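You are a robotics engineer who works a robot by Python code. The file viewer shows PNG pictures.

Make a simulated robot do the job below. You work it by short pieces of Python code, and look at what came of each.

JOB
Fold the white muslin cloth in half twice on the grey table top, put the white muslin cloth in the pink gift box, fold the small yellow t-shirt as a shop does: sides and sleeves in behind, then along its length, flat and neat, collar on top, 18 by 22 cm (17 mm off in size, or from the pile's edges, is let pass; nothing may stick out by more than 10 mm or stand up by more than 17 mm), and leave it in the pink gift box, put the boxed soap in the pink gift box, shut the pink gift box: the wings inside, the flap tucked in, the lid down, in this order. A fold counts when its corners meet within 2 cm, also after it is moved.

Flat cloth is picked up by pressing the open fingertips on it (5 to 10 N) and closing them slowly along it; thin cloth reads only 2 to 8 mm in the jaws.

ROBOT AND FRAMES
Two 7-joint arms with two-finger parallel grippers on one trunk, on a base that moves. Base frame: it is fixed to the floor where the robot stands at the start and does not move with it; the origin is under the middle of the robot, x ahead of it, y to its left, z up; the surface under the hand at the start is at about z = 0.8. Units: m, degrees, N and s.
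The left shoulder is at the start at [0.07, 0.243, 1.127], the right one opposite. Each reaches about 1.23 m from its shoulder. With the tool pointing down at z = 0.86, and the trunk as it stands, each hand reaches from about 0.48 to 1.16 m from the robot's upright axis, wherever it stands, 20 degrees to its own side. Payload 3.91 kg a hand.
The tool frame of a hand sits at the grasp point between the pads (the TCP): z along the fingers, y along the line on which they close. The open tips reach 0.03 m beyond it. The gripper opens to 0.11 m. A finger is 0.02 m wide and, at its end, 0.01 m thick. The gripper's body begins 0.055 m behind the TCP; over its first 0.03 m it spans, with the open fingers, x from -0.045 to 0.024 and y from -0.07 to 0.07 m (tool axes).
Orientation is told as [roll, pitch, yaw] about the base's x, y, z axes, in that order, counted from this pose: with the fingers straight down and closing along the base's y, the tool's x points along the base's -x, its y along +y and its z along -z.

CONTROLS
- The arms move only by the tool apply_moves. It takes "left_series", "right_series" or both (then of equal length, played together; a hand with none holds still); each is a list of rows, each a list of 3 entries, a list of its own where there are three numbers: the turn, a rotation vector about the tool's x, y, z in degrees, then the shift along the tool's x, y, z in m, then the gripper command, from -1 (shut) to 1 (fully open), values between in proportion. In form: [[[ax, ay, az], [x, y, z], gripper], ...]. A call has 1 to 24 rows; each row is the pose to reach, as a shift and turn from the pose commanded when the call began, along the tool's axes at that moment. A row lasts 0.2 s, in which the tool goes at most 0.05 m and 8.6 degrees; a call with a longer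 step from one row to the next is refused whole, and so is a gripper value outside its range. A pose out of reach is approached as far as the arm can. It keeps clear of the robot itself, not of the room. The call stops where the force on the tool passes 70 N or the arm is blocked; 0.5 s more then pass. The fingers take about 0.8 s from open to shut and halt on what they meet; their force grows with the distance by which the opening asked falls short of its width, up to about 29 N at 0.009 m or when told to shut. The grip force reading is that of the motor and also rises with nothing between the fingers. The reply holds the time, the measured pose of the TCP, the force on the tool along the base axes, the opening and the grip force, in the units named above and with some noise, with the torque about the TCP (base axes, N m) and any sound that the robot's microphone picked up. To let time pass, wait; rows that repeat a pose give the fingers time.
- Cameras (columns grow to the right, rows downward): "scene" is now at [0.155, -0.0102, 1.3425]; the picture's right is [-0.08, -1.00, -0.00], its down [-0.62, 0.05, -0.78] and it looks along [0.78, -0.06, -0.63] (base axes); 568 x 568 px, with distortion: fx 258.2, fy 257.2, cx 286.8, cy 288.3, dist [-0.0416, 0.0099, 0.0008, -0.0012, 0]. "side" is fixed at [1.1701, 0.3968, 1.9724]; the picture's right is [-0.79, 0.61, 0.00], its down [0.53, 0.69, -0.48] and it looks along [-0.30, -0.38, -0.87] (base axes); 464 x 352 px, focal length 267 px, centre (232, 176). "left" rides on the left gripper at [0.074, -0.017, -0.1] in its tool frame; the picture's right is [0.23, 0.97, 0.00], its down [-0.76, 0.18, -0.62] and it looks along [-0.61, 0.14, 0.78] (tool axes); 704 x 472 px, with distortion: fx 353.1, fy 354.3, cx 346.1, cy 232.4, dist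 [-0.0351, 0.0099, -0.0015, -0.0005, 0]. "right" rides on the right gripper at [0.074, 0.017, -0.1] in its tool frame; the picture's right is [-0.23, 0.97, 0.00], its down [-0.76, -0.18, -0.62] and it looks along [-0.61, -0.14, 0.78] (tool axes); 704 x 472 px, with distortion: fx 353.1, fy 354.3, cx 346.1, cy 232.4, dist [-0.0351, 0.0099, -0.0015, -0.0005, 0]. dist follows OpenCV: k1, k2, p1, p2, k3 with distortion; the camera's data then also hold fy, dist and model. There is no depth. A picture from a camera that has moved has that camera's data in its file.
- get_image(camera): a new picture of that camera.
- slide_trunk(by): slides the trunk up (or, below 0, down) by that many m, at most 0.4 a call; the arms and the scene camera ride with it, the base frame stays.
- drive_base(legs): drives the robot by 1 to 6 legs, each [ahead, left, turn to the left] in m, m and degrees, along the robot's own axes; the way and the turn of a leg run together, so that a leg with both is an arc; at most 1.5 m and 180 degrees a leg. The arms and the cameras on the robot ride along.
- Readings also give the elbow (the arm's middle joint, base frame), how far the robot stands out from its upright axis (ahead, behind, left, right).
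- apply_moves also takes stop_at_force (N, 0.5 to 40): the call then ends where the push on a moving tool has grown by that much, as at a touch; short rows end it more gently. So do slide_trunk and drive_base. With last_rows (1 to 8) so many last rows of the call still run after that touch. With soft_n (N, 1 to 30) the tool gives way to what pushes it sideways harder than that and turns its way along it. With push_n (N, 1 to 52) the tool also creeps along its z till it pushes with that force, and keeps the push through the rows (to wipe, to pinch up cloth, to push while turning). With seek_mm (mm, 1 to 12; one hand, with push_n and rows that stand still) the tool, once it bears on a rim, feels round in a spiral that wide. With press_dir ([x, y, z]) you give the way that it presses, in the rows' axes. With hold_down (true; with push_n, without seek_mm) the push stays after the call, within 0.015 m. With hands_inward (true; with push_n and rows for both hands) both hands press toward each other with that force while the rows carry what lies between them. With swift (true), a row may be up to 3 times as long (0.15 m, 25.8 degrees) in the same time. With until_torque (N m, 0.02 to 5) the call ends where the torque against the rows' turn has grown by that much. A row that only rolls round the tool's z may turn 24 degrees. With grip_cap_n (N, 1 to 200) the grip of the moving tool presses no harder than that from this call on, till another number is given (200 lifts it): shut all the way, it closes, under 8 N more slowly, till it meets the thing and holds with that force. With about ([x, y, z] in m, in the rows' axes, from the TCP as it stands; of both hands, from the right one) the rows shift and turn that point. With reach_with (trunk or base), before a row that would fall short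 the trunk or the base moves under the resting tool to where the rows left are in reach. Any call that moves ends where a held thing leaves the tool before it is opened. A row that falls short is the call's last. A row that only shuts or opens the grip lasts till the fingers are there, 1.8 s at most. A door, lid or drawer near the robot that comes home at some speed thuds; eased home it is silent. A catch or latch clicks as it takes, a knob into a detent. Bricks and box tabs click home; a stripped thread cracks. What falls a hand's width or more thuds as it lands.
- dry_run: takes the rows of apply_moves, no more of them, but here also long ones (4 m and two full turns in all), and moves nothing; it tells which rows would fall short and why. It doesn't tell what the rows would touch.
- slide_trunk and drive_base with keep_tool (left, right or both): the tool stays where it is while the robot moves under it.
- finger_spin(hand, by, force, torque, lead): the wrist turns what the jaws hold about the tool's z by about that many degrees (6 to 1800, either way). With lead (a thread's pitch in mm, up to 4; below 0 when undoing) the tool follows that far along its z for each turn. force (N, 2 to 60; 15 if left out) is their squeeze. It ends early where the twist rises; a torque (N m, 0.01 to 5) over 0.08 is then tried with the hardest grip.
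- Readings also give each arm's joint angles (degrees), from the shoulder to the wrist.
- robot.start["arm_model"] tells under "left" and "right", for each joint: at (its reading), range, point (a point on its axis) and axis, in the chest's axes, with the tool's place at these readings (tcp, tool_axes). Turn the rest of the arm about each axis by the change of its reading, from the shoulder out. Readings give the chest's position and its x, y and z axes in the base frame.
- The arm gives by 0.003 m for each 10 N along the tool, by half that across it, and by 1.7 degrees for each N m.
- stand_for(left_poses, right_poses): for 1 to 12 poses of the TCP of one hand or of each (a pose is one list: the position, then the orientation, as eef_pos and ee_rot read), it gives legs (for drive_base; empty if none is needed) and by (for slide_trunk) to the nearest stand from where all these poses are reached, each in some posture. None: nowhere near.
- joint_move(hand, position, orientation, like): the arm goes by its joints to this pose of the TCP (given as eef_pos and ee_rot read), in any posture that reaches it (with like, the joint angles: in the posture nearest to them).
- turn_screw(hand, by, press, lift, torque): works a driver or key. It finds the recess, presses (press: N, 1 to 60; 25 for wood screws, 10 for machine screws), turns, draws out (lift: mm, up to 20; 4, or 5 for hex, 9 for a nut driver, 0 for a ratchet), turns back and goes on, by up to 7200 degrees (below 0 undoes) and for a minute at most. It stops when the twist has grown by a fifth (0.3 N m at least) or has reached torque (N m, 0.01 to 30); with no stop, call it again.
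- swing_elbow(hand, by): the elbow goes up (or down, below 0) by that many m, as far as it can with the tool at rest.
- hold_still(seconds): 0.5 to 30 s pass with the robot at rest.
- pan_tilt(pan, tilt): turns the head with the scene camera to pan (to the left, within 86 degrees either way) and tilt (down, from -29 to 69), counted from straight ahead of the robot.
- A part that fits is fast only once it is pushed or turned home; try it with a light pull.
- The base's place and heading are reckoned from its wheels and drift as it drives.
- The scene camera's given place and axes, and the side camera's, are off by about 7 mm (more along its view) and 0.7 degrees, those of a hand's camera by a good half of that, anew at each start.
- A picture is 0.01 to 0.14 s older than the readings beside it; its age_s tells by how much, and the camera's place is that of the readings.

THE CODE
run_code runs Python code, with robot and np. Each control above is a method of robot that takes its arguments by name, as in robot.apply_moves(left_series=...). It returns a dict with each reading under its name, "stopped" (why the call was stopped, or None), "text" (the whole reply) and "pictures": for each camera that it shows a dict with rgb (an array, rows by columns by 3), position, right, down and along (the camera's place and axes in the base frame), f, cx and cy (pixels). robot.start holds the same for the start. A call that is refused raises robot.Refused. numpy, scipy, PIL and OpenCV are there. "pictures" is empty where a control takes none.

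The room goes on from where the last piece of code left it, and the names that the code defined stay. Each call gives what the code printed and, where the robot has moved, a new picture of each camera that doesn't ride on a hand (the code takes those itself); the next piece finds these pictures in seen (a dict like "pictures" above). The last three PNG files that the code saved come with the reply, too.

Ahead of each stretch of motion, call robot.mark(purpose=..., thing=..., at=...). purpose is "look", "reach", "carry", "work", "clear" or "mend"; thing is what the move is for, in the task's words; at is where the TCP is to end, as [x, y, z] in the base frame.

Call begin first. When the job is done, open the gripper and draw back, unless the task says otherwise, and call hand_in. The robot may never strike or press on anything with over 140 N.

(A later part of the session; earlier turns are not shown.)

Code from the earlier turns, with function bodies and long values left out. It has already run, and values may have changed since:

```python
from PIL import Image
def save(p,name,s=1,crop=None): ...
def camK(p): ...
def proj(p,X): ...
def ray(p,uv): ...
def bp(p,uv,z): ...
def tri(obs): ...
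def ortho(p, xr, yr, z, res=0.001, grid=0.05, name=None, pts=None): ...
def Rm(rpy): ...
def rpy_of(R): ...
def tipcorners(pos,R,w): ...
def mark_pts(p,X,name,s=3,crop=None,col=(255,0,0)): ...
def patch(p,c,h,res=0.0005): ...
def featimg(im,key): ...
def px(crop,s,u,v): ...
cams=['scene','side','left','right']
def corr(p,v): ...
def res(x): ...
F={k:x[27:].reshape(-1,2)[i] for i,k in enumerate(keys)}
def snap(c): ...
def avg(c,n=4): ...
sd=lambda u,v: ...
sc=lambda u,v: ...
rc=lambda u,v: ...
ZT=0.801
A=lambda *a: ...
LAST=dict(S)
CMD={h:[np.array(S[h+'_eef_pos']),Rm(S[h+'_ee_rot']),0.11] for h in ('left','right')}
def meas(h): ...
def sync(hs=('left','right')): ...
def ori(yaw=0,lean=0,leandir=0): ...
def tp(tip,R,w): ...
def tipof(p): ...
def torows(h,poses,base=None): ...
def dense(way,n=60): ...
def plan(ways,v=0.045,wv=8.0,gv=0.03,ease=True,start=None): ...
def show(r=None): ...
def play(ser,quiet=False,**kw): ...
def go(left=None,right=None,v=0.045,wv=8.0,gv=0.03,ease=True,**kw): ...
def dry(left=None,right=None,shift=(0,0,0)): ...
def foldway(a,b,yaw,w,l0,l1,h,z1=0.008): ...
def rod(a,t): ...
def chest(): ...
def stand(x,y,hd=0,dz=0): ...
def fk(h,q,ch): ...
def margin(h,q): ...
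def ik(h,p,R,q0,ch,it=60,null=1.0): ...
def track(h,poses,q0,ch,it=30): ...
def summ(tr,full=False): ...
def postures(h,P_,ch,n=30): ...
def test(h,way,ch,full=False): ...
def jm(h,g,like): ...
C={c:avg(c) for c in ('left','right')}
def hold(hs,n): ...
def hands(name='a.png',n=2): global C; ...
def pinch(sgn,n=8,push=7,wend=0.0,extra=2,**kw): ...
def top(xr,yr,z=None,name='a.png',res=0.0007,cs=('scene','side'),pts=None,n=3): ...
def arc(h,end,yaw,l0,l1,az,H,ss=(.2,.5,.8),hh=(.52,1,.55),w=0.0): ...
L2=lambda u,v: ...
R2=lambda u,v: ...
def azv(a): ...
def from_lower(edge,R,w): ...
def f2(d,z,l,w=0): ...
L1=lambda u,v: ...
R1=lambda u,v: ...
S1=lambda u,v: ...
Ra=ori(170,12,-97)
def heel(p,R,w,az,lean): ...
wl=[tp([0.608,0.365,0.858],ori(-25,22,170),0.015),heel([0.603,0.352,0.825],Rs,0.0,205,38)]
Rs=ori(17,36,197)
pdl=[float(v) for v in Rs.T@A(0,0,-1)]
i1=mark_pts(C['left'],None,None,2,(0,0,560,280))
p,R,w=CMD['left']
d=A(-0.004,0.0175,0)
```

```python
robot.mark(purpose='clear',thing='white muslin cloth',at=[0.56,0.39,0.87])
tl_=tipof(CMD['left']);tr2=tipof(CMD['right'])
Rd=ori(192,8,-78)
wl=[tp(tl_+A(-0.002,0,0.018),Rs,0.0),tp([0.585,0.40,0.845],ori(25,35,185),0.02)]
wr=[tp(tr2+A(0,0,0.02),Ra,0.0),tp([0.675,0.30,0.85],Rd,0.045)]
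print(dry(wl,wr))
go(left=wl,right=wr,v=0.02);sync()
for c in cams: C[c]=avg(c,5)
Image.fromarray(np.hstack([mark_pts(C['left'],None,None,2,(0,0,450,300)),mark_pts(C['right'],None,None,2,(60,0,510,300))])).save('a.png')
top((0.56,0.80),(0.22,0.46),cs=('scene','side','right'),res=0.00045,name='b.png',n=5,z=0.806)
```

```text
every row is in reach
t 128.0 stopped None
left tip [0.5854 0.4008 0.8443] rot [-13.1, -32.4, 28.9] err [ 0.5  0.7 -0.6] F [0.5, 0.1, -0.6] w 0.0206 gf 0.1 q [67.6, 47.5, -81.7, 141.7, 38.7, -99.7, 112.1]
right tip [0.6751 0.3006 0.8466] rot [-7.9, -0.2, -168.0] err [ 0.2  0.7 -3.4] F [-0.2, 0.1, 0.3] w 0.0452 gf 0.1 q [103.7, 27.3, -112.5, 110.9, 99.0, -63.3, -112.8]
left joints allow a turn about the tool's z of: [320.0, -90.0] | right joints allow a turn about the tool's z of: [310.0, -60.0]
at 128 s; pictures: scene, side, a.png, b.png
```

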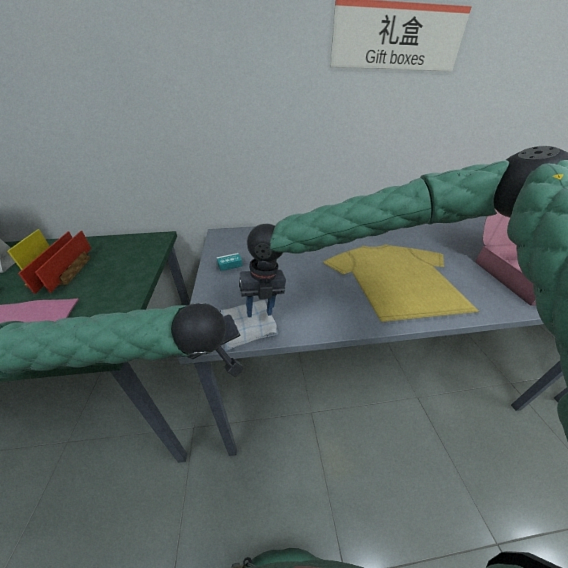

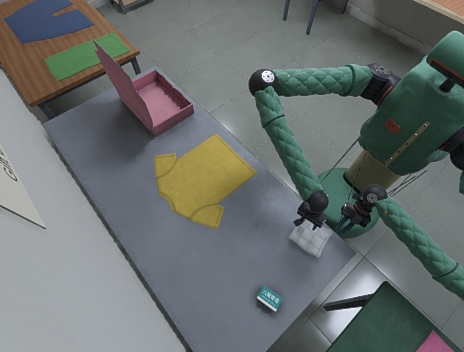

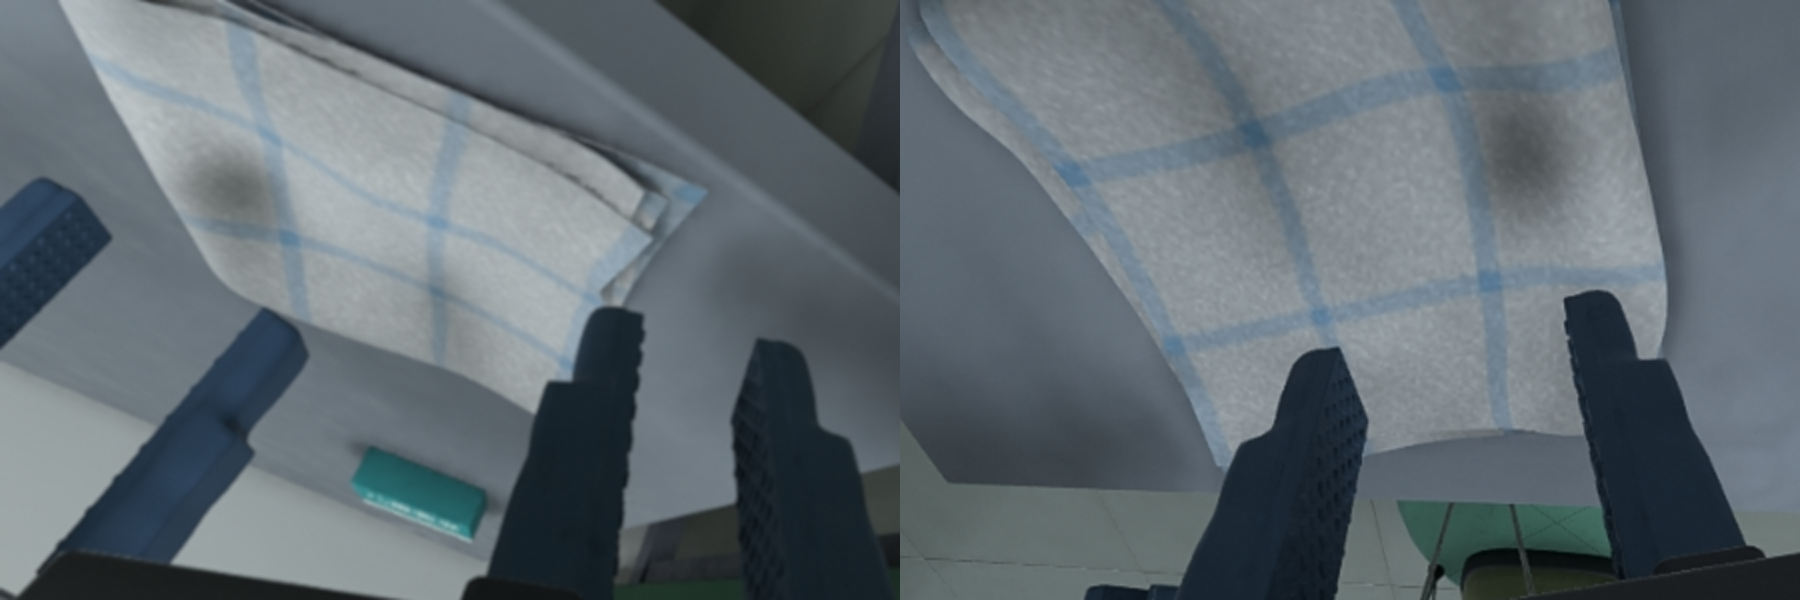

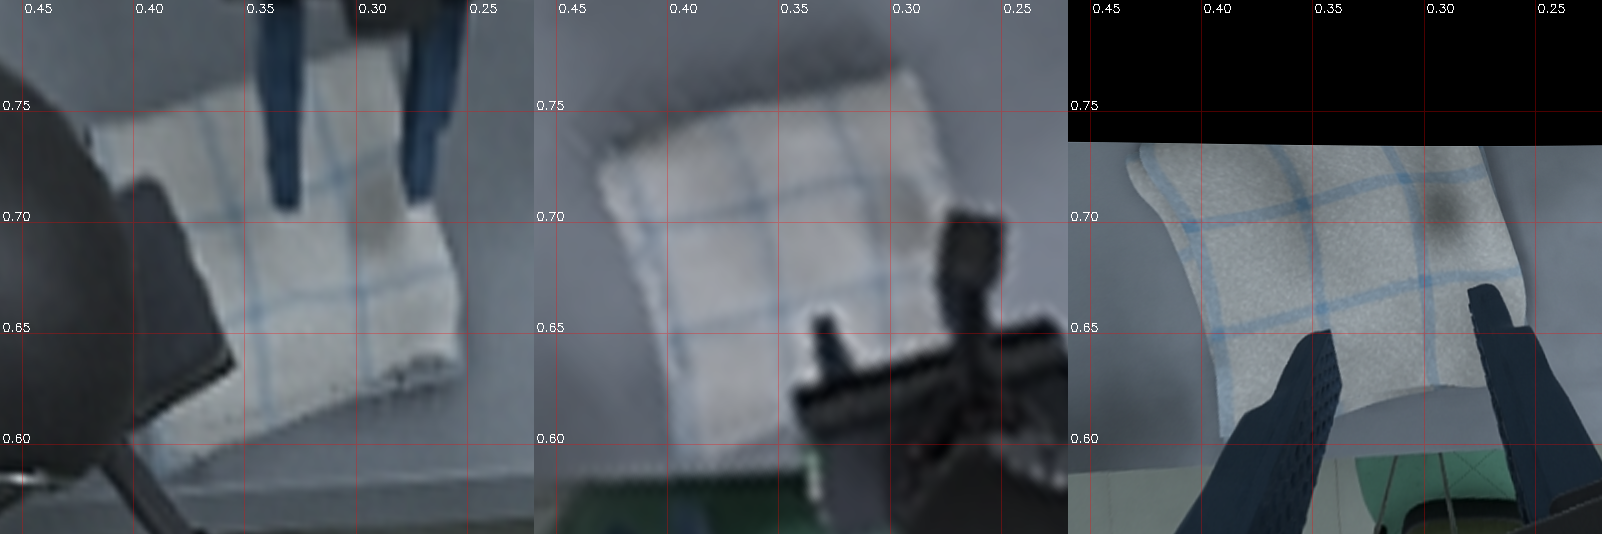

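```python
mark_pts(C['left'],None,'a.png',10,(275,55,375,160))
L1=lambda u,v:(C['left'],px((0,0),2,u,v));R1=lambda u,v:(C['right'],px((60,0),2,u-900,v))
print('c4',tri([L1(653,240),R1(1219,466)]))
for n,u,zs in (('c1',(708,190),(.802,)),('c2',(668,202),(.804,.807)),('c3',(645,192),(.806,.81)),('c4',(653,240),(.808,.812))):
    for z in zs: print(n,bp(C['left'],L1(*u)[1],z).round(4))
print(bp(C['left'],[px((0,0),2,*u) for u in [(500,20),(700,170),(880,300)]],0.80))
```

```text
c4 (array([0.60582946, 0.38904489, 0.80859381]), [0.0001, 0.0001])
c1 [0.5884 0.3911 0.802 ]
c2 [0.5971 0.3863 0.804 ]
c2 [0.5935 0.3853 0.807 ]
c3 [0.5966 0.3804 0.806 ]
c3 [0.5917 0.3793 0.81  ]
c4 [0.6065 0.3892 0.808 ]
c4 [0.6012 0.3876 0.812 ]
[[0.58798318 0.33920722 0.8       ]
 [0.58719552 0.38726408 0.8       ]
 [0.58447113 0.44167006 0.8       ]]
at 128 s; pictures: a.png
```

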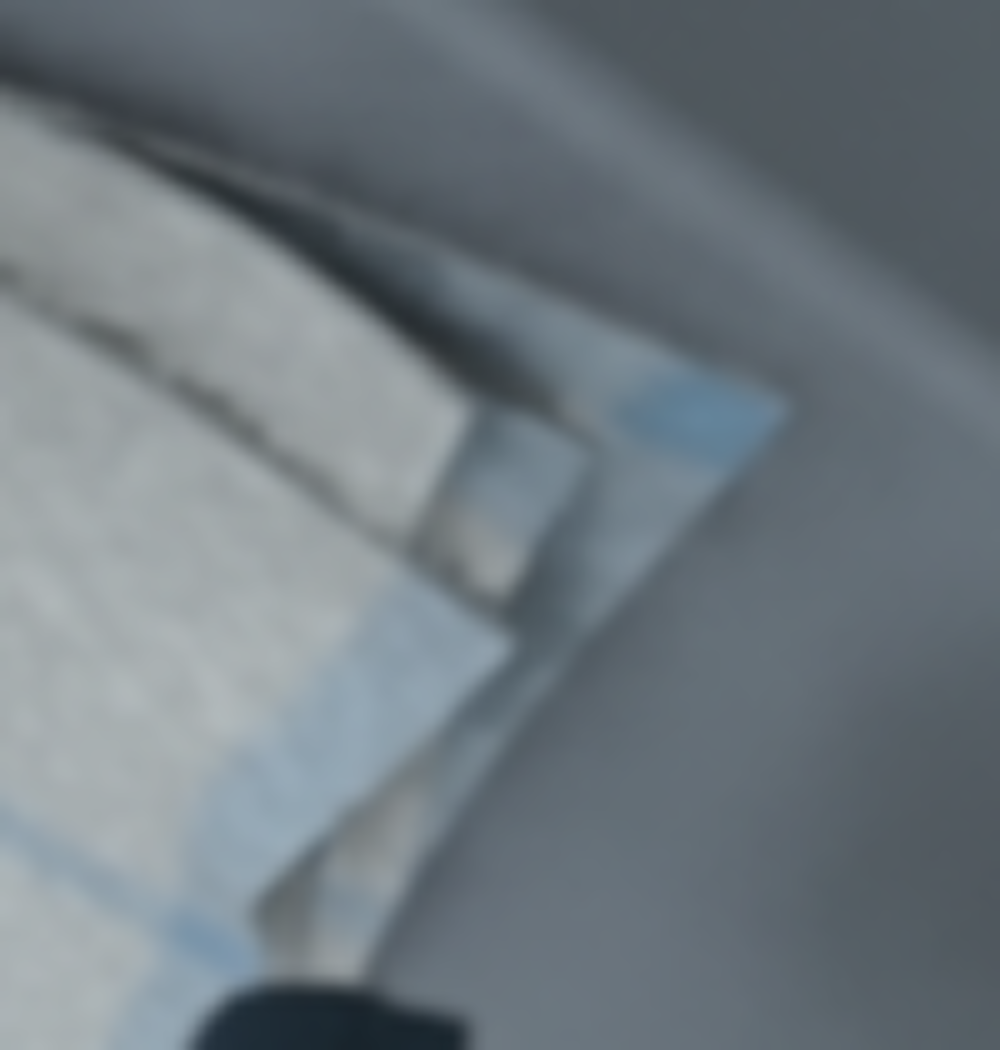

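```python
Rd=ori(195,0,0);Rg=ori(-140,70,130)
robot.mark(purpose='reach',thing='white muslin cloth',at=[0.687,0.358,0.833])
wl=[tp([0.56,0.43,0.85],ori(-55,45,155),0.035),tp([0.525,0.435,0.812],Rg,0.05)]
wr=[tp([0.69,0.34,0.845],ori(194,3,-78),0.045),tp([0.690,0.357,0.812],Rd,0.045)]
print(dry(wl+[tp([0.572,0.368,0.803],Rg,0.0)],wr+wr[-1:]))
```

```text
left hand would fall short: row 1, 2, 3 (row 1: joint 4 at its end (1 is at the shoulder); short by 0.033 m and 50.0 degrees; another posture of the arm reaches the last pose; with reach_with the robot looks for a place from which the rows are in reach)
at 128 s; pictures: scene, side
```

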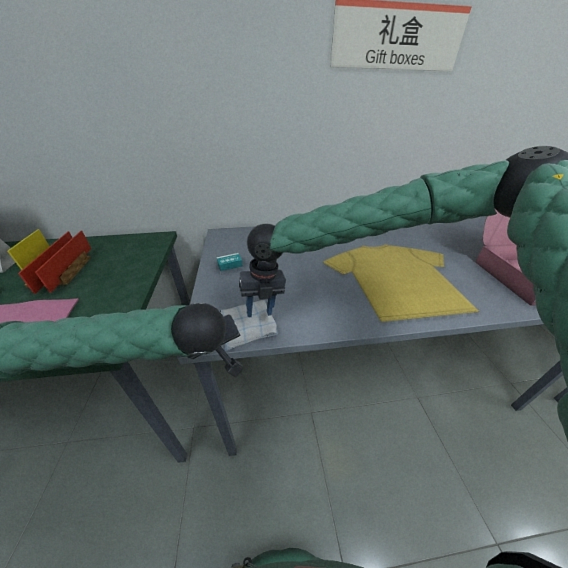

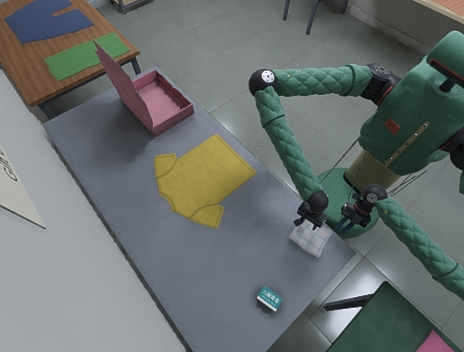

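```python
Rg=ori(40,70,130)
wl=[tp([0.55,0.42,0.845],ori(32,52,155),0.035),tp([0.525,0.435,0.812],Rg,0.05),tp([0.572,0.368,0.803],Rg,0.0),tp([0.60,0.36,1.0],ori(40,25,130),0)]
for dz in (0,0.1,0.15,0.2):
    ch=stand(0,0.267,0.2,dz)
    tr=track('left',dense([tuple(CMD['left'])]+wl,3),LAST['left_joint angles'],ch);print(dz,summ(tr,dz==0.15))
    box=[tp([0.85,-0.86,1.0],ori(26,15,116),0),tp([0.84,-0.83,0.9],ori(26,25,116),0),tp([0.83,-0.79,0.815],ori(26,42,116),0)]
    for st in ((0.08,-0.45),(0.08,-0.6)):
        print('   box',st,summ(track('left',box,tr[-1][0],stand(*st,0,dz),60)))
print(dry(wl,None,(0,0,0.15)))
```

```text
0 maxerr 0.055 minmargin 0
   box (0.08, -0.45) maxerr 0.000 minmargin 14
   box (0.08, -0.6) maxerr 0.000 minmargin 30
0.1 maxerr 0.000 minmargin 2
   box (0.08, -0.45) maxerr 0.000 minmargin 14
   box (0.08, -0.6) maxerr 0.000 minmargin 30
0.15 maxerr 0.000 minmargin 5
   [ 54.  47. -86. 133.  22. -90. 110.] e0.000 m11 elb [0.39 0.88 1.05]
   [ 44.  52. -79. 136.  15. -81. 110.] e0.000 m8 elb [0.32 0.91 1.02]
   [ 34.  56. -70. 138.   9. -70. 112.] e0.000 m6 elb [0.26 0.94 1.01]
   [ 22.  59. -61. 139.   3. -57. 115.] e0.000 m5 elb [0.2  0.95 1.  ]
   [ 11.  61. -51. 137.   7. -42. 116.] e0.000 m7 elb [0.15 0.97 1.  ]
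   [  1.  61. -42. 134.  13. -26. 113.] e0.000 m10 elb [0.1  0.97 0.99]
   [ -3.  61. -40. 129.  24. -11. 107.] e0.000 m15 elb [0.08 0.97 0.99]
   [ -2.  58. -39. 129.  29. -14. 101.] e0.000 m15 elb [0.08 0.95 0.97]
   [  0.  52. -40. 127.  32. -18.  96.] e0.000 m17 elb [0.1  0.92 0.93]
   [  2.  49. -39. 125.  34. -21.  92.] e0.000 m19 elb [0.11 0.9  0.9 ]
   [  8.  46. -38. 130.  38. -46.  95.] e0.000 m14 elb [0.15 0.88 0.89]
   [ 22.  44. -41. 134.  45. -72. 101.] e0.000 m10 elb [0.25 0.87 0.91]
   [ 48.  45. -52. 133.  61. -89. 113.] e0.000 m11 elb [0.38 0.87 1.02]
   box (0.08, -0.45) maxerr 0.000 minmargin 13
   box (0.08, -0.6) maxerr 0.000 minmargin 30
0.2 maxerr 0.000 minmargin 10
   box (0.08, -0.45) maxerr 0.000 minmargin 13
   box (0.08, -0.6) maxerr 0.000 minmargin 29
every row is in reach
at 128 s; pictures: scene, side
```

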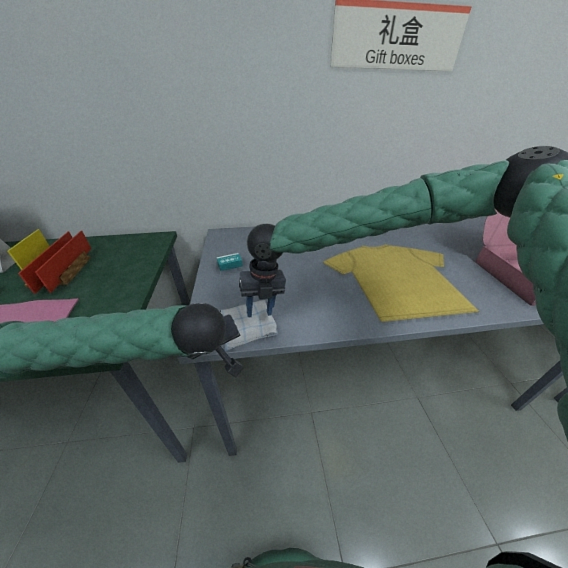

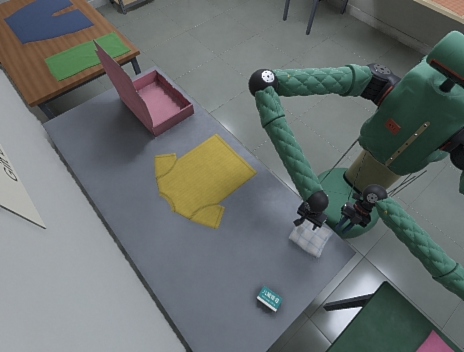

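```python
print('green corner',bp(C['scene'],[(120,364),(0,372)],0.8))
r=robot.slide_trunk(by=0.15,keep_tool='both');LAST.update(r);show(r);sync()
wl=[tp([0.55,0.42,0.845],ori(32,52,155),0.035),tp([0.515,0.44,0.812],Rg,0.05)]
wr=[tp([0.69,0.34,0.845],ori(194,3,-78),0.045),tp([0.692,0.357,0.810],Rd,0.045)]
print(dry(wl,wr))
go(left=wl,right=wr,v=0.025)
play(hold(('right',),4),push_n=5);sync(['right'])
for c in cams: C[c]=avg(c,3)
hands('a.png')
```

```text
green corner [[0.56526382 0.65007617 0.8       ]
 [0.56008458 0.9403846  0.8       ]]
t 130.8 stopped None
left tip [0.5851 0.4008 0.8435] rot [-13.1, -32.4, 28.9] err [-0.3  0.  -0.8] F [0.7, 0.0, -0.9] w 0.0206 gf 0.0 q [58.2, 47.3, -91.5, 134.5, 22.1, -90.2, 113.9]
right tip [0.6748 0.3005 0.8459] rot [-8.0, -0.2, -168.1] err [-0.3 -0.2 -0.7] F [-0.2, -0.4, 0.4] w 0.0452 gf 0.1 q [94.4, 24.3, -118.8, 106.7, 88.8, -55.5, -111.0]
every row is in reach
t 133.2 stopped None
left tip [0.5149 0.4399 0.8129] rot [-69.8, -0.2, 40.1] err [-0.2 -0.2  1. ] F [1.3, 0.3, -1.1] w 0.0488 gf 0.0 q [17.7, 69.3, -66.7, 131.2, -36.5, -14.2, 172.1]
right tip [0.6922 0.3566 0.8108] rot [0.3, 0.2, -164.9] err [ 0.1 -0.3  0.8] F [0.1, 0.2, 0.2] w 0.0452 gf 0.0 q [92.5, 14.2, -120.1, 98.5, 87.1, -60.5, -110.5]
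left joints allow a turn about the tool's z of: [360.0, -140.0] | right joints allow a turn about the tool's z of: [280.0, -60.0]
t 134.3 stopped None
left tip [0.5152 0.4397 0.813 ] rot [-69.8, -0.3, 40.2] err [ 0.1 -0.4  1.1] F [1.1, 0.3, -1.0] w 0.0488 gf 0.0 q [17.7, 69.3, -66.7, 131.2, -36.5, -14.3, 172.1]
right tip [0.6919 0.3572 0.8038] rot [0.3, 0.2, -164.8] err [-0.2  0.3 -6.2] F [0.1, -0.3, 1.1] w 0.0452 gf 0.0 q [91.9, 14.0, -120.2, 98.1, 86.6, -60.3, -110.4]
right joints allow a turn about the tool's z of: [280.0, -60.0]
at 134 s; pictures: scene, side, a.png
```

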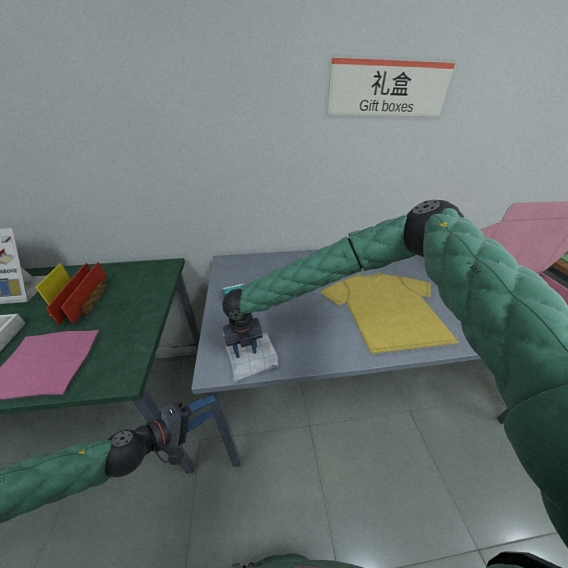

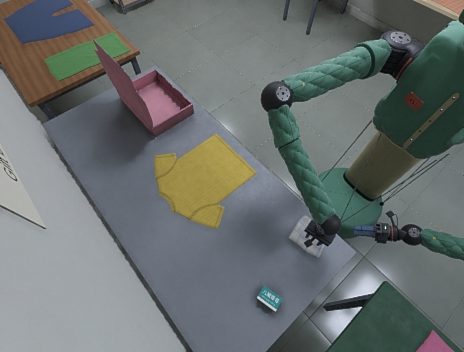

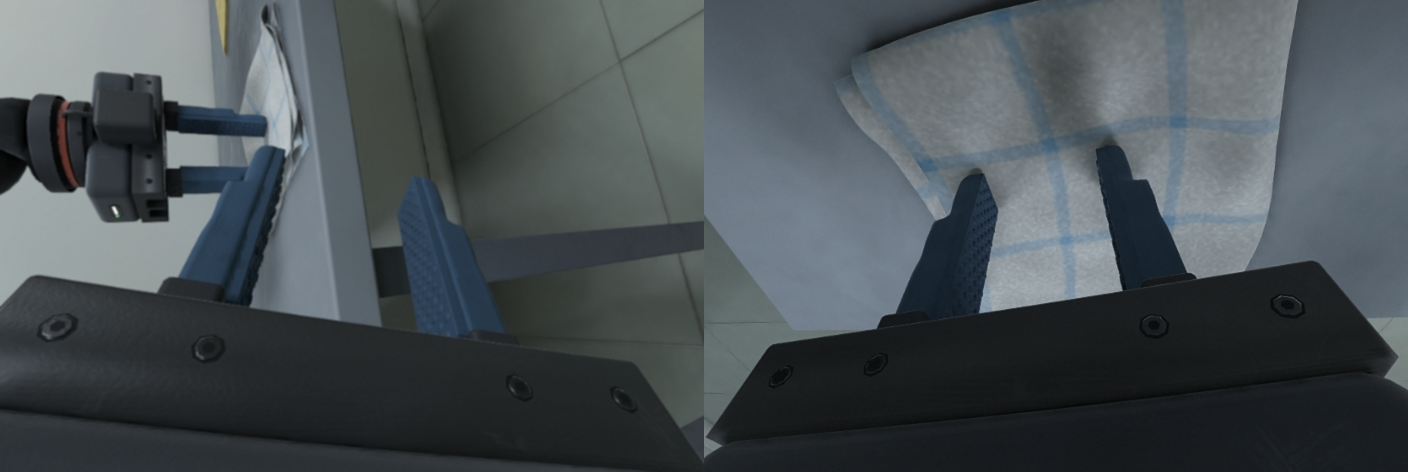

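```python
robot.mark(purpose='work',thing='white muslin cloth',at=[0.647,0.355,0.833])
C['scene']=avg('scene',6);i1=ortho(C['scene'],(0.52,0.78),(0.23,0.45),0.803,res=0.0004,grid=0.02)
p,R,w=CMD['right'];d=A(-0.015,-0.001,0)
play({'right':[(p+d*s,R,w) for s in [0,0,.25,.5,.75,1,1]]},push_n=4);sync(['right'])
C['scene']=avg('scene',6);i2=ortho(C['scene'],(0.52,0.78),(0.23,0.45),0.803,res=0.0004,grid=0.02)
Image.fromarray(np.hstack([i1,i2])).save('a.png')
```

```text
t 136.0 stopped None
left tip [0.5152 0.4397 0.813 ] rot [-69.8, -0.3, 40.2] err [ 0.1 -0.4  1.1] F [0.7, 0.3, -1.0] w 0.0488 gf 0.0 q [17.7, 69.3, -66.7, 131.1, -36.4, -14.3, 172.1]
right tip [0.6772 0.356  0.8032] rot [0.1, 0.3, -164.9] err [ 0.2 -0.3 -0.6] F [0.8, 0.1, 4.1] w 0.0452 gf 0.1 q [91.9, 14.4, -120.3, 100.1, 85.5, -60.1, -108.5]
right joints allow a turn about the tool's z of: [280.0, -60.0]
at 136 s; pictures: scene, side, a.png
```

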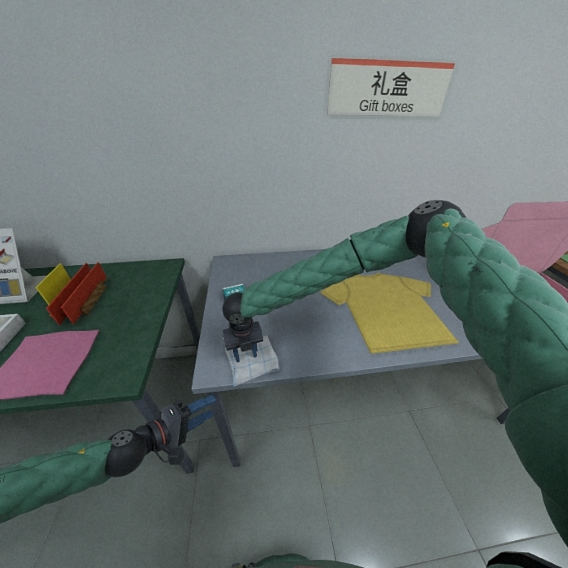

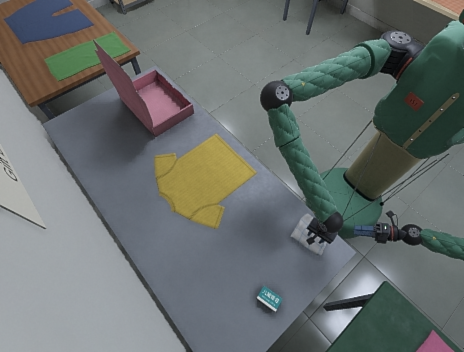

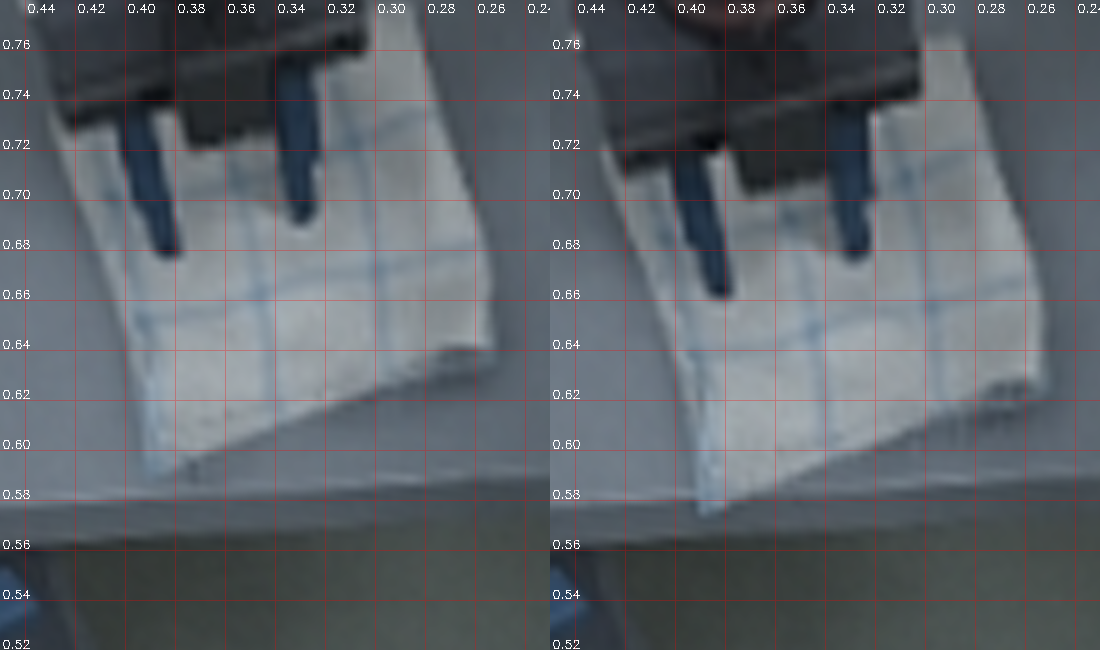

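```python
p,R,w=CMD['right'];d=A(-0.032,-0.002,0)
play({'right':[(p+d*s,R,w) for s in [.15,.35,.55,.75,.92,1]]},push_n=4,hold_down=True);sync(['right'])
C['scene']=avg('scene',6);i2=ortho(C['scene'],(0.50,0.76),(0.23,0.45),0.803,res=0.0004,grid=0.02)
C['left']=avg('left',3)
Image.fromarray(np.hstack([i2,mark_pts(C['left'],None,None,2.5,(180,0,480,260))])).save('a.png')
```

```text
t 137.7 stopped None
left tip [0.5152 0.4398 0.813 ] rot [-69.8, -0.3, 40.2] err [ 0.1 -0.3  1.1] F [1.1, 0.3, -1.3] w 0.0488 gf 0.1 q [17.8, 69.3, -66.7, 131.1, -36.4, -14.2, 172.1]
right tip [0.6455 0.3546 0.8032] rot [0.1, 0.3, -164.9] err [0.3 0.6 0. ] F [0.6, 0.1, 3.6] w 0.0452 gf 0.1 q [91.9, 14.9, -120.6, 104.1, 83.2, -60.3, -104.4]
right joints allow a turn about the tool's z of: [280.0, -60.0]
at 138 s; pictures: scene, side, a.png
```

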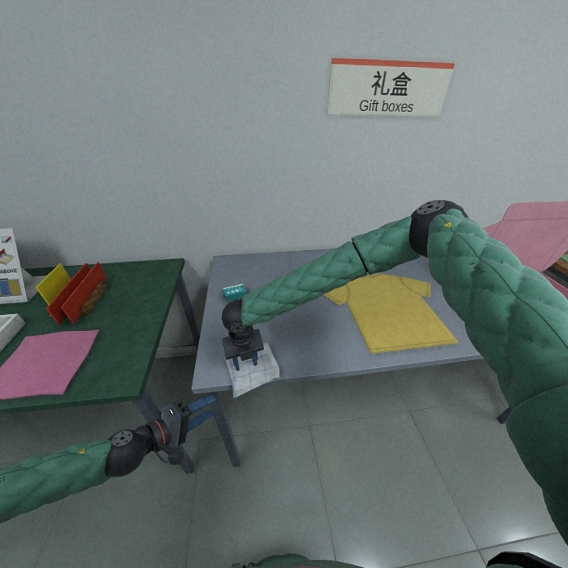

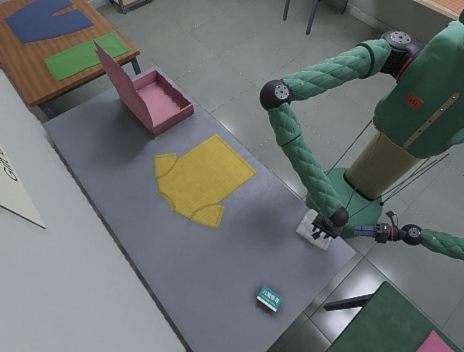

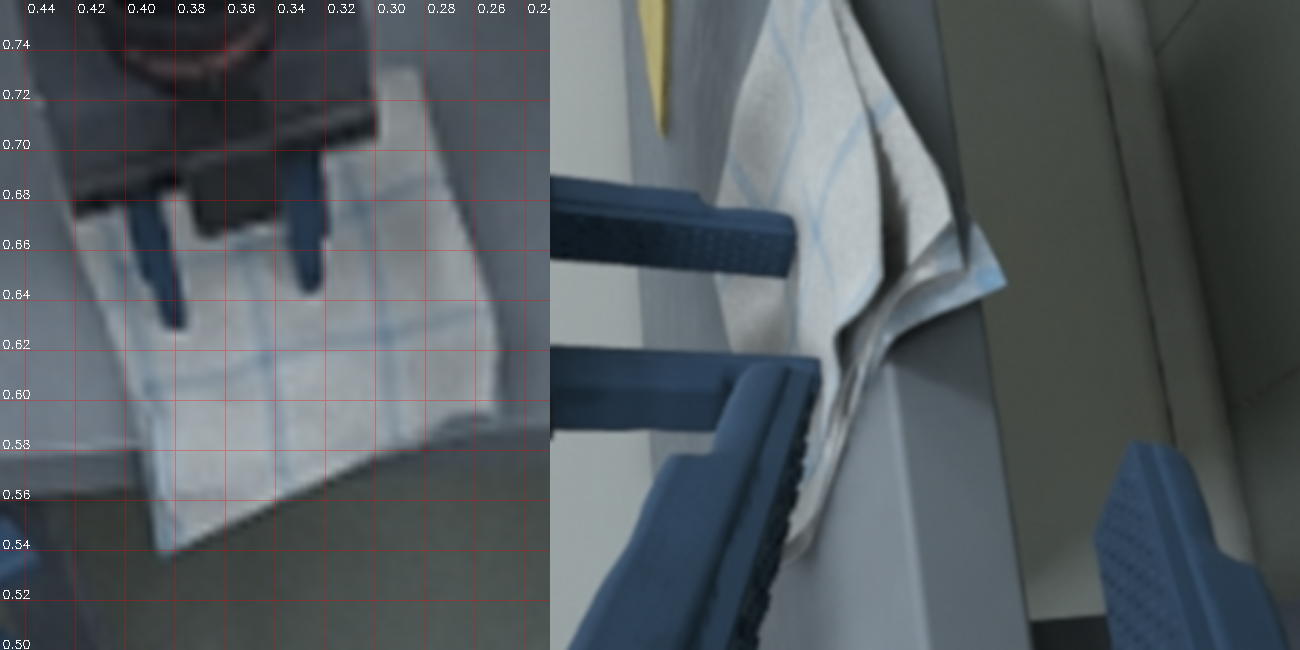

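```python
g0=A(0.568,0.371,0)
wl=[tp(g0+azv(130)*0.055+A(0,0,0.797),Rg,0.062),tp(g0+azv(130)*0.002+A(0,0,0.795),Rg,0.062)]
print(dry(wl+[tp(g0+A(0,0,0.803),Rg,0),tp([0.59,0.36,0.90],ori(38,50,128),0),tp([0.62,0.34,1.03],ori(30,25,120),0)]))
robot.mark(purpose='reach',thing='white muslin cloth',at=list(map(float,wl[-1][0])))
go(left=wl,v=0.02)
C['left']=avg('left',3);C['scene']=avg('scene',4)
Image.fromarray(np.hstack([mark_pts(C['left'],None,None,2.5,(180,30,520,290)),mark_pts(C['scene'],None,None,8.125,(195,335,285,415))])).save('a.png')
```

```text
left hand would fall short: row 5 (row 5: the arm would meet the other arm; short by 0.123 m and 22.0 degrees; the last pose is in reach with the trunk moved by -0.1 m; with reach_with the robot looks for a place from which the rows are in reach)
t 139.3 stopped None
left tip [0.5668 0.373  0.7959] rot [-69.9, -0.1, 40.1] err [0.  0.4 0.9] F [1.0, 0.1, -1.0] w 0.0616 gf 0.0 q [21.8, 58.8, -66.8, 126.2, -14.2, -17.2, 149.4]
right tip [0.6453 0.3547 0.8032] rot [0.1, 0.2, -164.9] err [-0.1  0.1  0. ] F [0.5, -0.4, 4.0] w 0.045 gf 0.0 q [92.0, 14.9, -120.5, 104.1, 83.3, -60.3, -104.4]
left joints allow a turn about the tool's z of: [360.0, -140.0]
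at 139 s; pictures: scene, side, a.png
```

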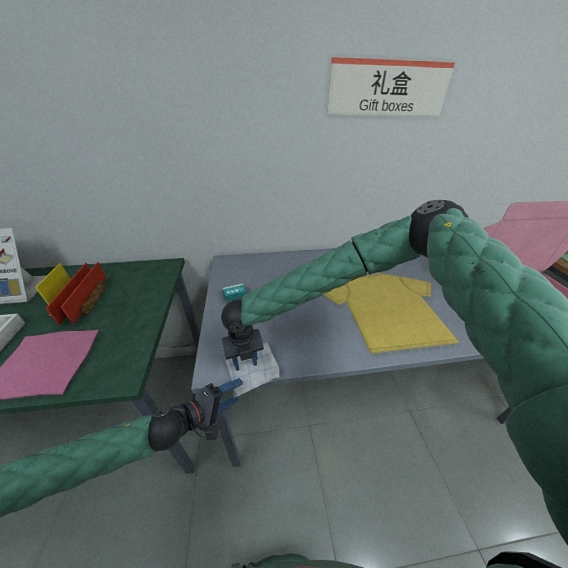

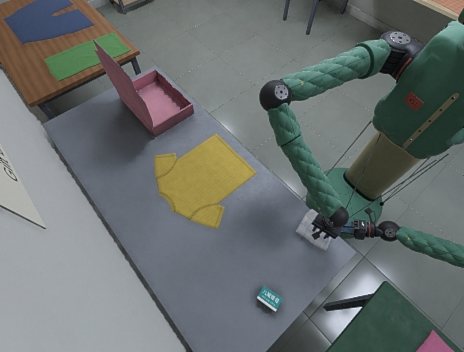

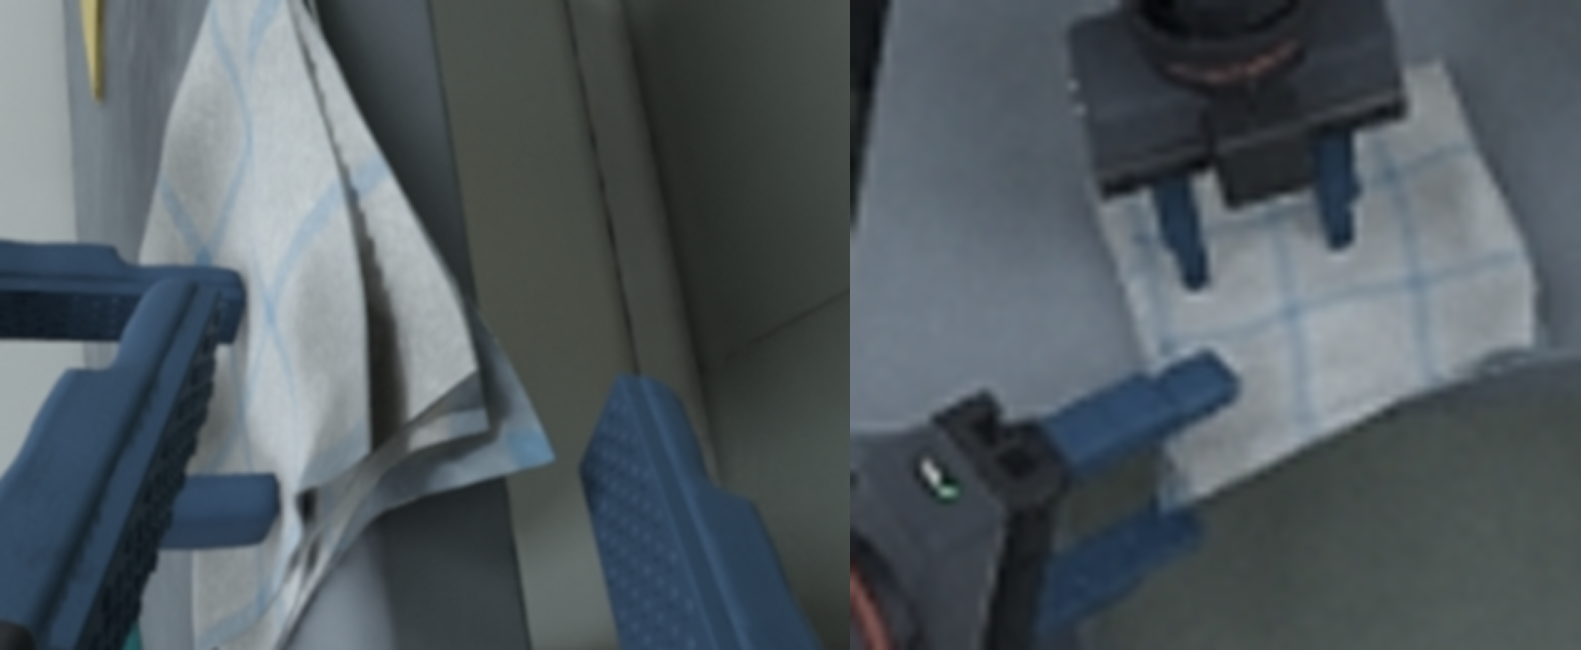

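```python
a130=azv(130)
wl=[tp(from_lower(g0-a130*0.003+A(0,0,0.768),Rg,0.06),Rg,0.06),tp(from_lower(g0-a130*0.001+A(0,0,0.787),Rg,0.036),Rg,0.036),tp(from_lower(g0+a130*0.001+A(0,0,0.801),Rg,0.016),Rg,0.016)]
go(left=wl,v=0.012,gv=0.012)
C['left']=avg('left',3);i1=mark_pts(C['left'],None,None,2.5,(180,30,520,290))
Image.fromarray(i1).save('a.png')
```

```text
t 140.8 stopped None
left tip [0.5691 0.3701 0.8096] rot [-70.2, -0.2, 40.2] err [-0.1  0.3  1. ] F [1.4, 0.3, -0.9] w 0.0156 gf 0.1 q [22.9, 59.0, -66.9, 127.2, -12.7, -18.1, 148.6]
right tip [0.6454 0.3546 0.8032] rot [0.1, 0.3, -164.9] err [-0.1  0.   0. ] F [0.6, -0.1, 4.1] w 0.0452 gf 0.1 q [92.0, 14.9, -120.5, 104.1, 83.3, -60.3, -104.3]
left joints allow a turn about the tool's z of: [360.0, -140.0]
at 141 s; pictures: scene, side, a.png
```

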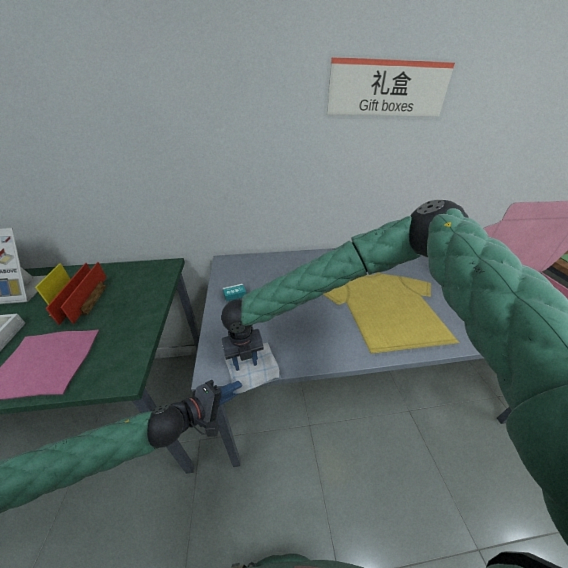

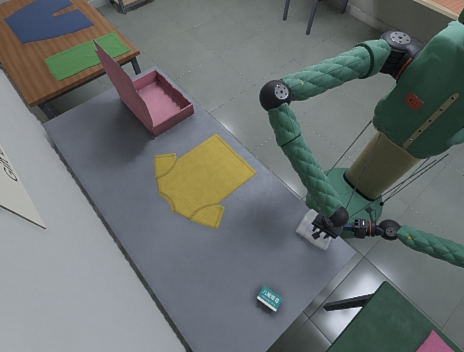

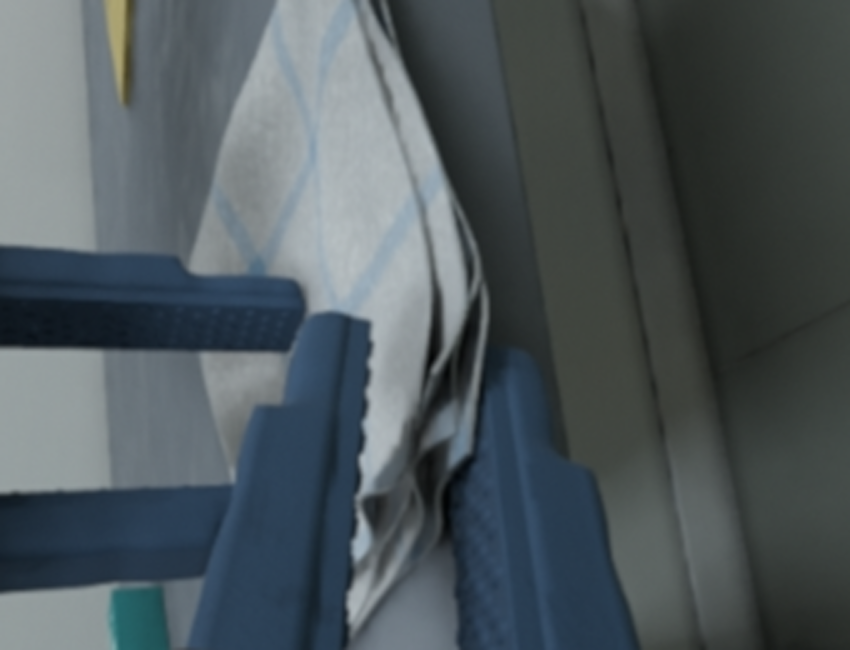

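```python
gc=g0+a130*0.001+A(0,0,0.8015)
go(left=[tp(from_lower(gc,Rg,0.003),Rg,0.0)],gv=0.009,ease=False);CMD['left'][2]=0.0
robot.mark(purpose='clear',thing='white muslin cloth',at=[0.55,-0.1,1.08])
t_=tipof(CMD['right'])
wr=[tp(t_+A(0.005,-0.01,0.05),Rd,0.045),tp([0.63,0.15,0.97],ori(145,0,0),0.045),tp([0.53,-0.17,1.06],ori(90,0,0),0.045)]
print(dry(None,wr))
go(right=wr);sync(['right'])
wl=[tp([0.578,0.368,0.85],ori(39,58,129),0),tp([0.61,0.355,0.94],ori(35,40,125),0),tp([0.65,0.33,1.03],ori(28,22,118),0),tp([0.68,0.22,1.10],ori(26,15,116),0)]
print(dry(wl))
```

```text
t 141.7 stopped None
left tip [0.5683 0.3709 0.8056] rot [-70.5, -0.3, 40.1] err [ 0.4 -0.5  2.4] F [1.1, -1.0, 4.5] w 0.0032 gf 29.1 q [21.8, 58.8, -66.1, 126.8, -13.5, -17.4, 148.7]
right tip [0.6453 0.3546 0.8032] rot [0.1, 0.3, -164.9] err [-0.2  0.   0. ] F [0.7, -0.1, 4.0] w 0.0452 gf 0.0 q [92.0, 14.9, -120.5, 104.1, 83.3, -60.3, -104.4]
left joints allow a turn about the tool's z of: [360.0, -140.0]
every row is in reach
t 146.2 stopped None
left tip [0.5681 0.3697 0.8053] rot [-70.2, -0.4, 40.0] err [ 0.3 -1.7  2.3] F [1.2, 0.8, 3.2] w 0.0032 gf 28.6 q [22.1, 59.0, -66.4, 126.5, -13.1, -17.1, 148.8]
right tip [ 0.5296 -0.1705  1.0596] rot [0.3, -0.1, 90.2] err [-0.2 -0.6 -0.4] F [0.0, 0.0, 0.3] w 0.0452 gf 0.1 q [119.8, 84.1, -120.6, 131.7, 91.6, -87.4, -43.3]
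right joints allow a turn about the tool's z of: [210.0, -120.0]
every row is in reach
at 146 s; pictures: scene, side
```

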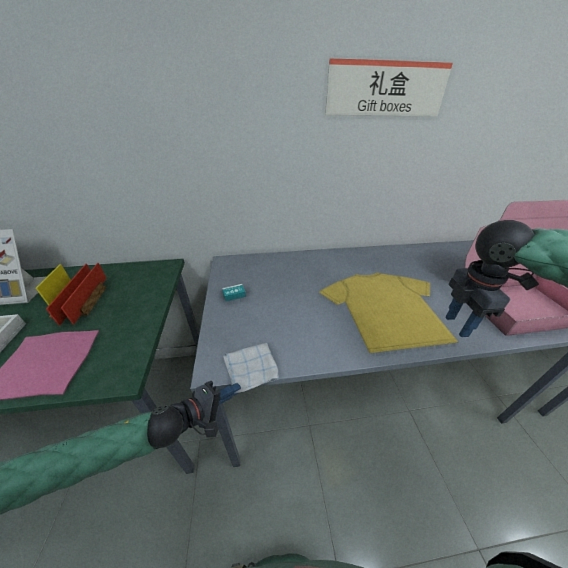

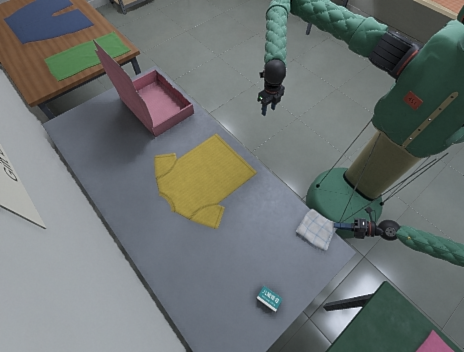

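```python
robot.mark(purpose='carry',thing='white muslin cloth',at=[0.83,-0.77,0.84])
go(left=wl,v=0.035,wv=6)
for c in cams: C[c]=avg(c,3)
Image.fromarray(np.hstack([mark_pts(C['left'],None,None,1.5,(100,0,600,400)),mark_pts(C['scene'],None,None,5,(240,230,360,350))])).save('a.png')
```

```text
t 150.2 stopped None
left tip [0.68   0.2178 1.1   ] rot [-14.9, -0.2, 26.0] err [-0.1 -2.3  0. ] F [0.4, -0.3, -0.1] w 0.0032 gf 29.5 q [86.0, 31.0, -80.8, 114.8, 84.3, -83.7, 109.4]
right tip [ 0.5296 -0.1702  1.0596] rot [0.3, 0.0, 90.2] err [0.  0.4 0. ] F [-0.4, 0.0, 0.0] w 0.0452 gf 0.0 q [120.0, 84.2, -120.4, 132.3, 91.6, -87.7, -42.9]
left joints allow a turn about the tool's z of: [280.0, -60.0]
at 151 s; pictures: scene, side, a.png
```

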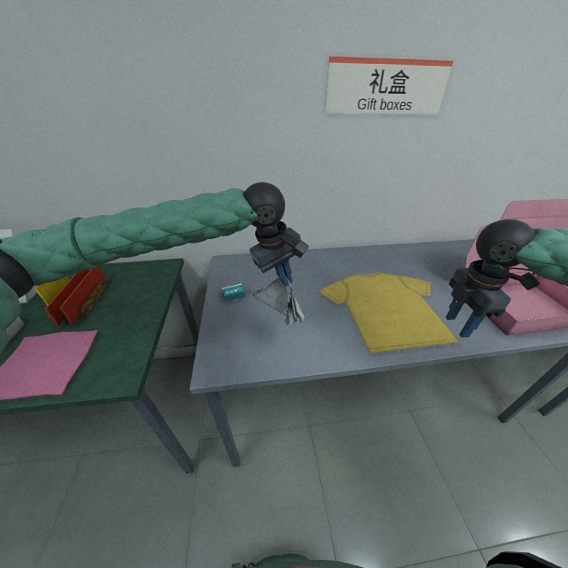

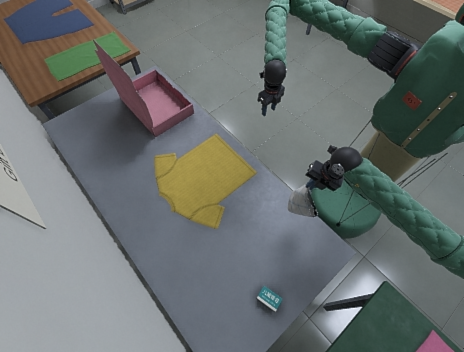

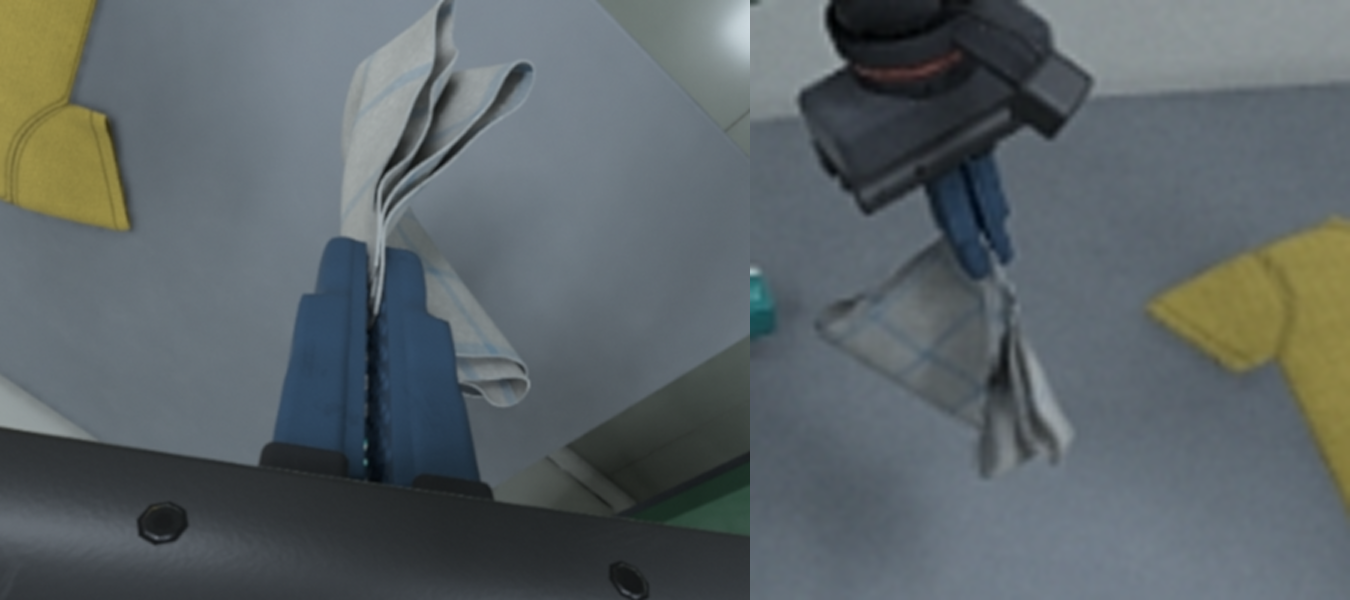

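```python
r=robot.drive_base(legs=[[0.08,-0.79,0]]);LAST.update(r);sync();show(r);print(r['robot x, y, heading'])
for c in cams: C[c]=avg(c,4)
BOX0={'topFL':A(0.6969,-0.574,0.8729),'topBL':A(0.956,-0.5572,0.8745),'topFRin':A(0.7213,-0.9454,0.8687),'topBRin':A(0.9795,-0.933,0.8727),'botFL':A(0.6972,-0.577,0.801),'botFR':A(0.7176,-0.9515,0.801)}
mark_pts(C['scene'],list(BOX0.values())+[[*F[k],ZT] for k in ('hemL','hemR','slLt','slRt','slRb','slLb')],'a.png',3,(60,150,500,440))
mark_pts(C['right'],list(BOX0.values()),'b.png',1.5)
```

```text
t 157.1 stopped None
left tip [ 0.7465 -0.5936  1.0995] rot [-14.8, -0.2, 24.9] err [0. 0. 0.] F [0.8, -0.1, -0.2] w 0.0032 gf 29.1 q [86.0, 31.0, -80.8, 114.8, 84.3, -83.8, 109.4]
right tip [ 0.5883 -0.9786  1.0593] rot [0.3, -0.1, 89.0] err [0. 0. 0.] F [-0.3, 0.0, 0.1] w 0.0452 gf 0.1 q [120.0, 84.2, -120.4, 132.3, 91.6, -87.7, -42.9]
[0.065, -0.5255, -1.1]
at 158 s; pictures: scene, side, a.png, b.png
```

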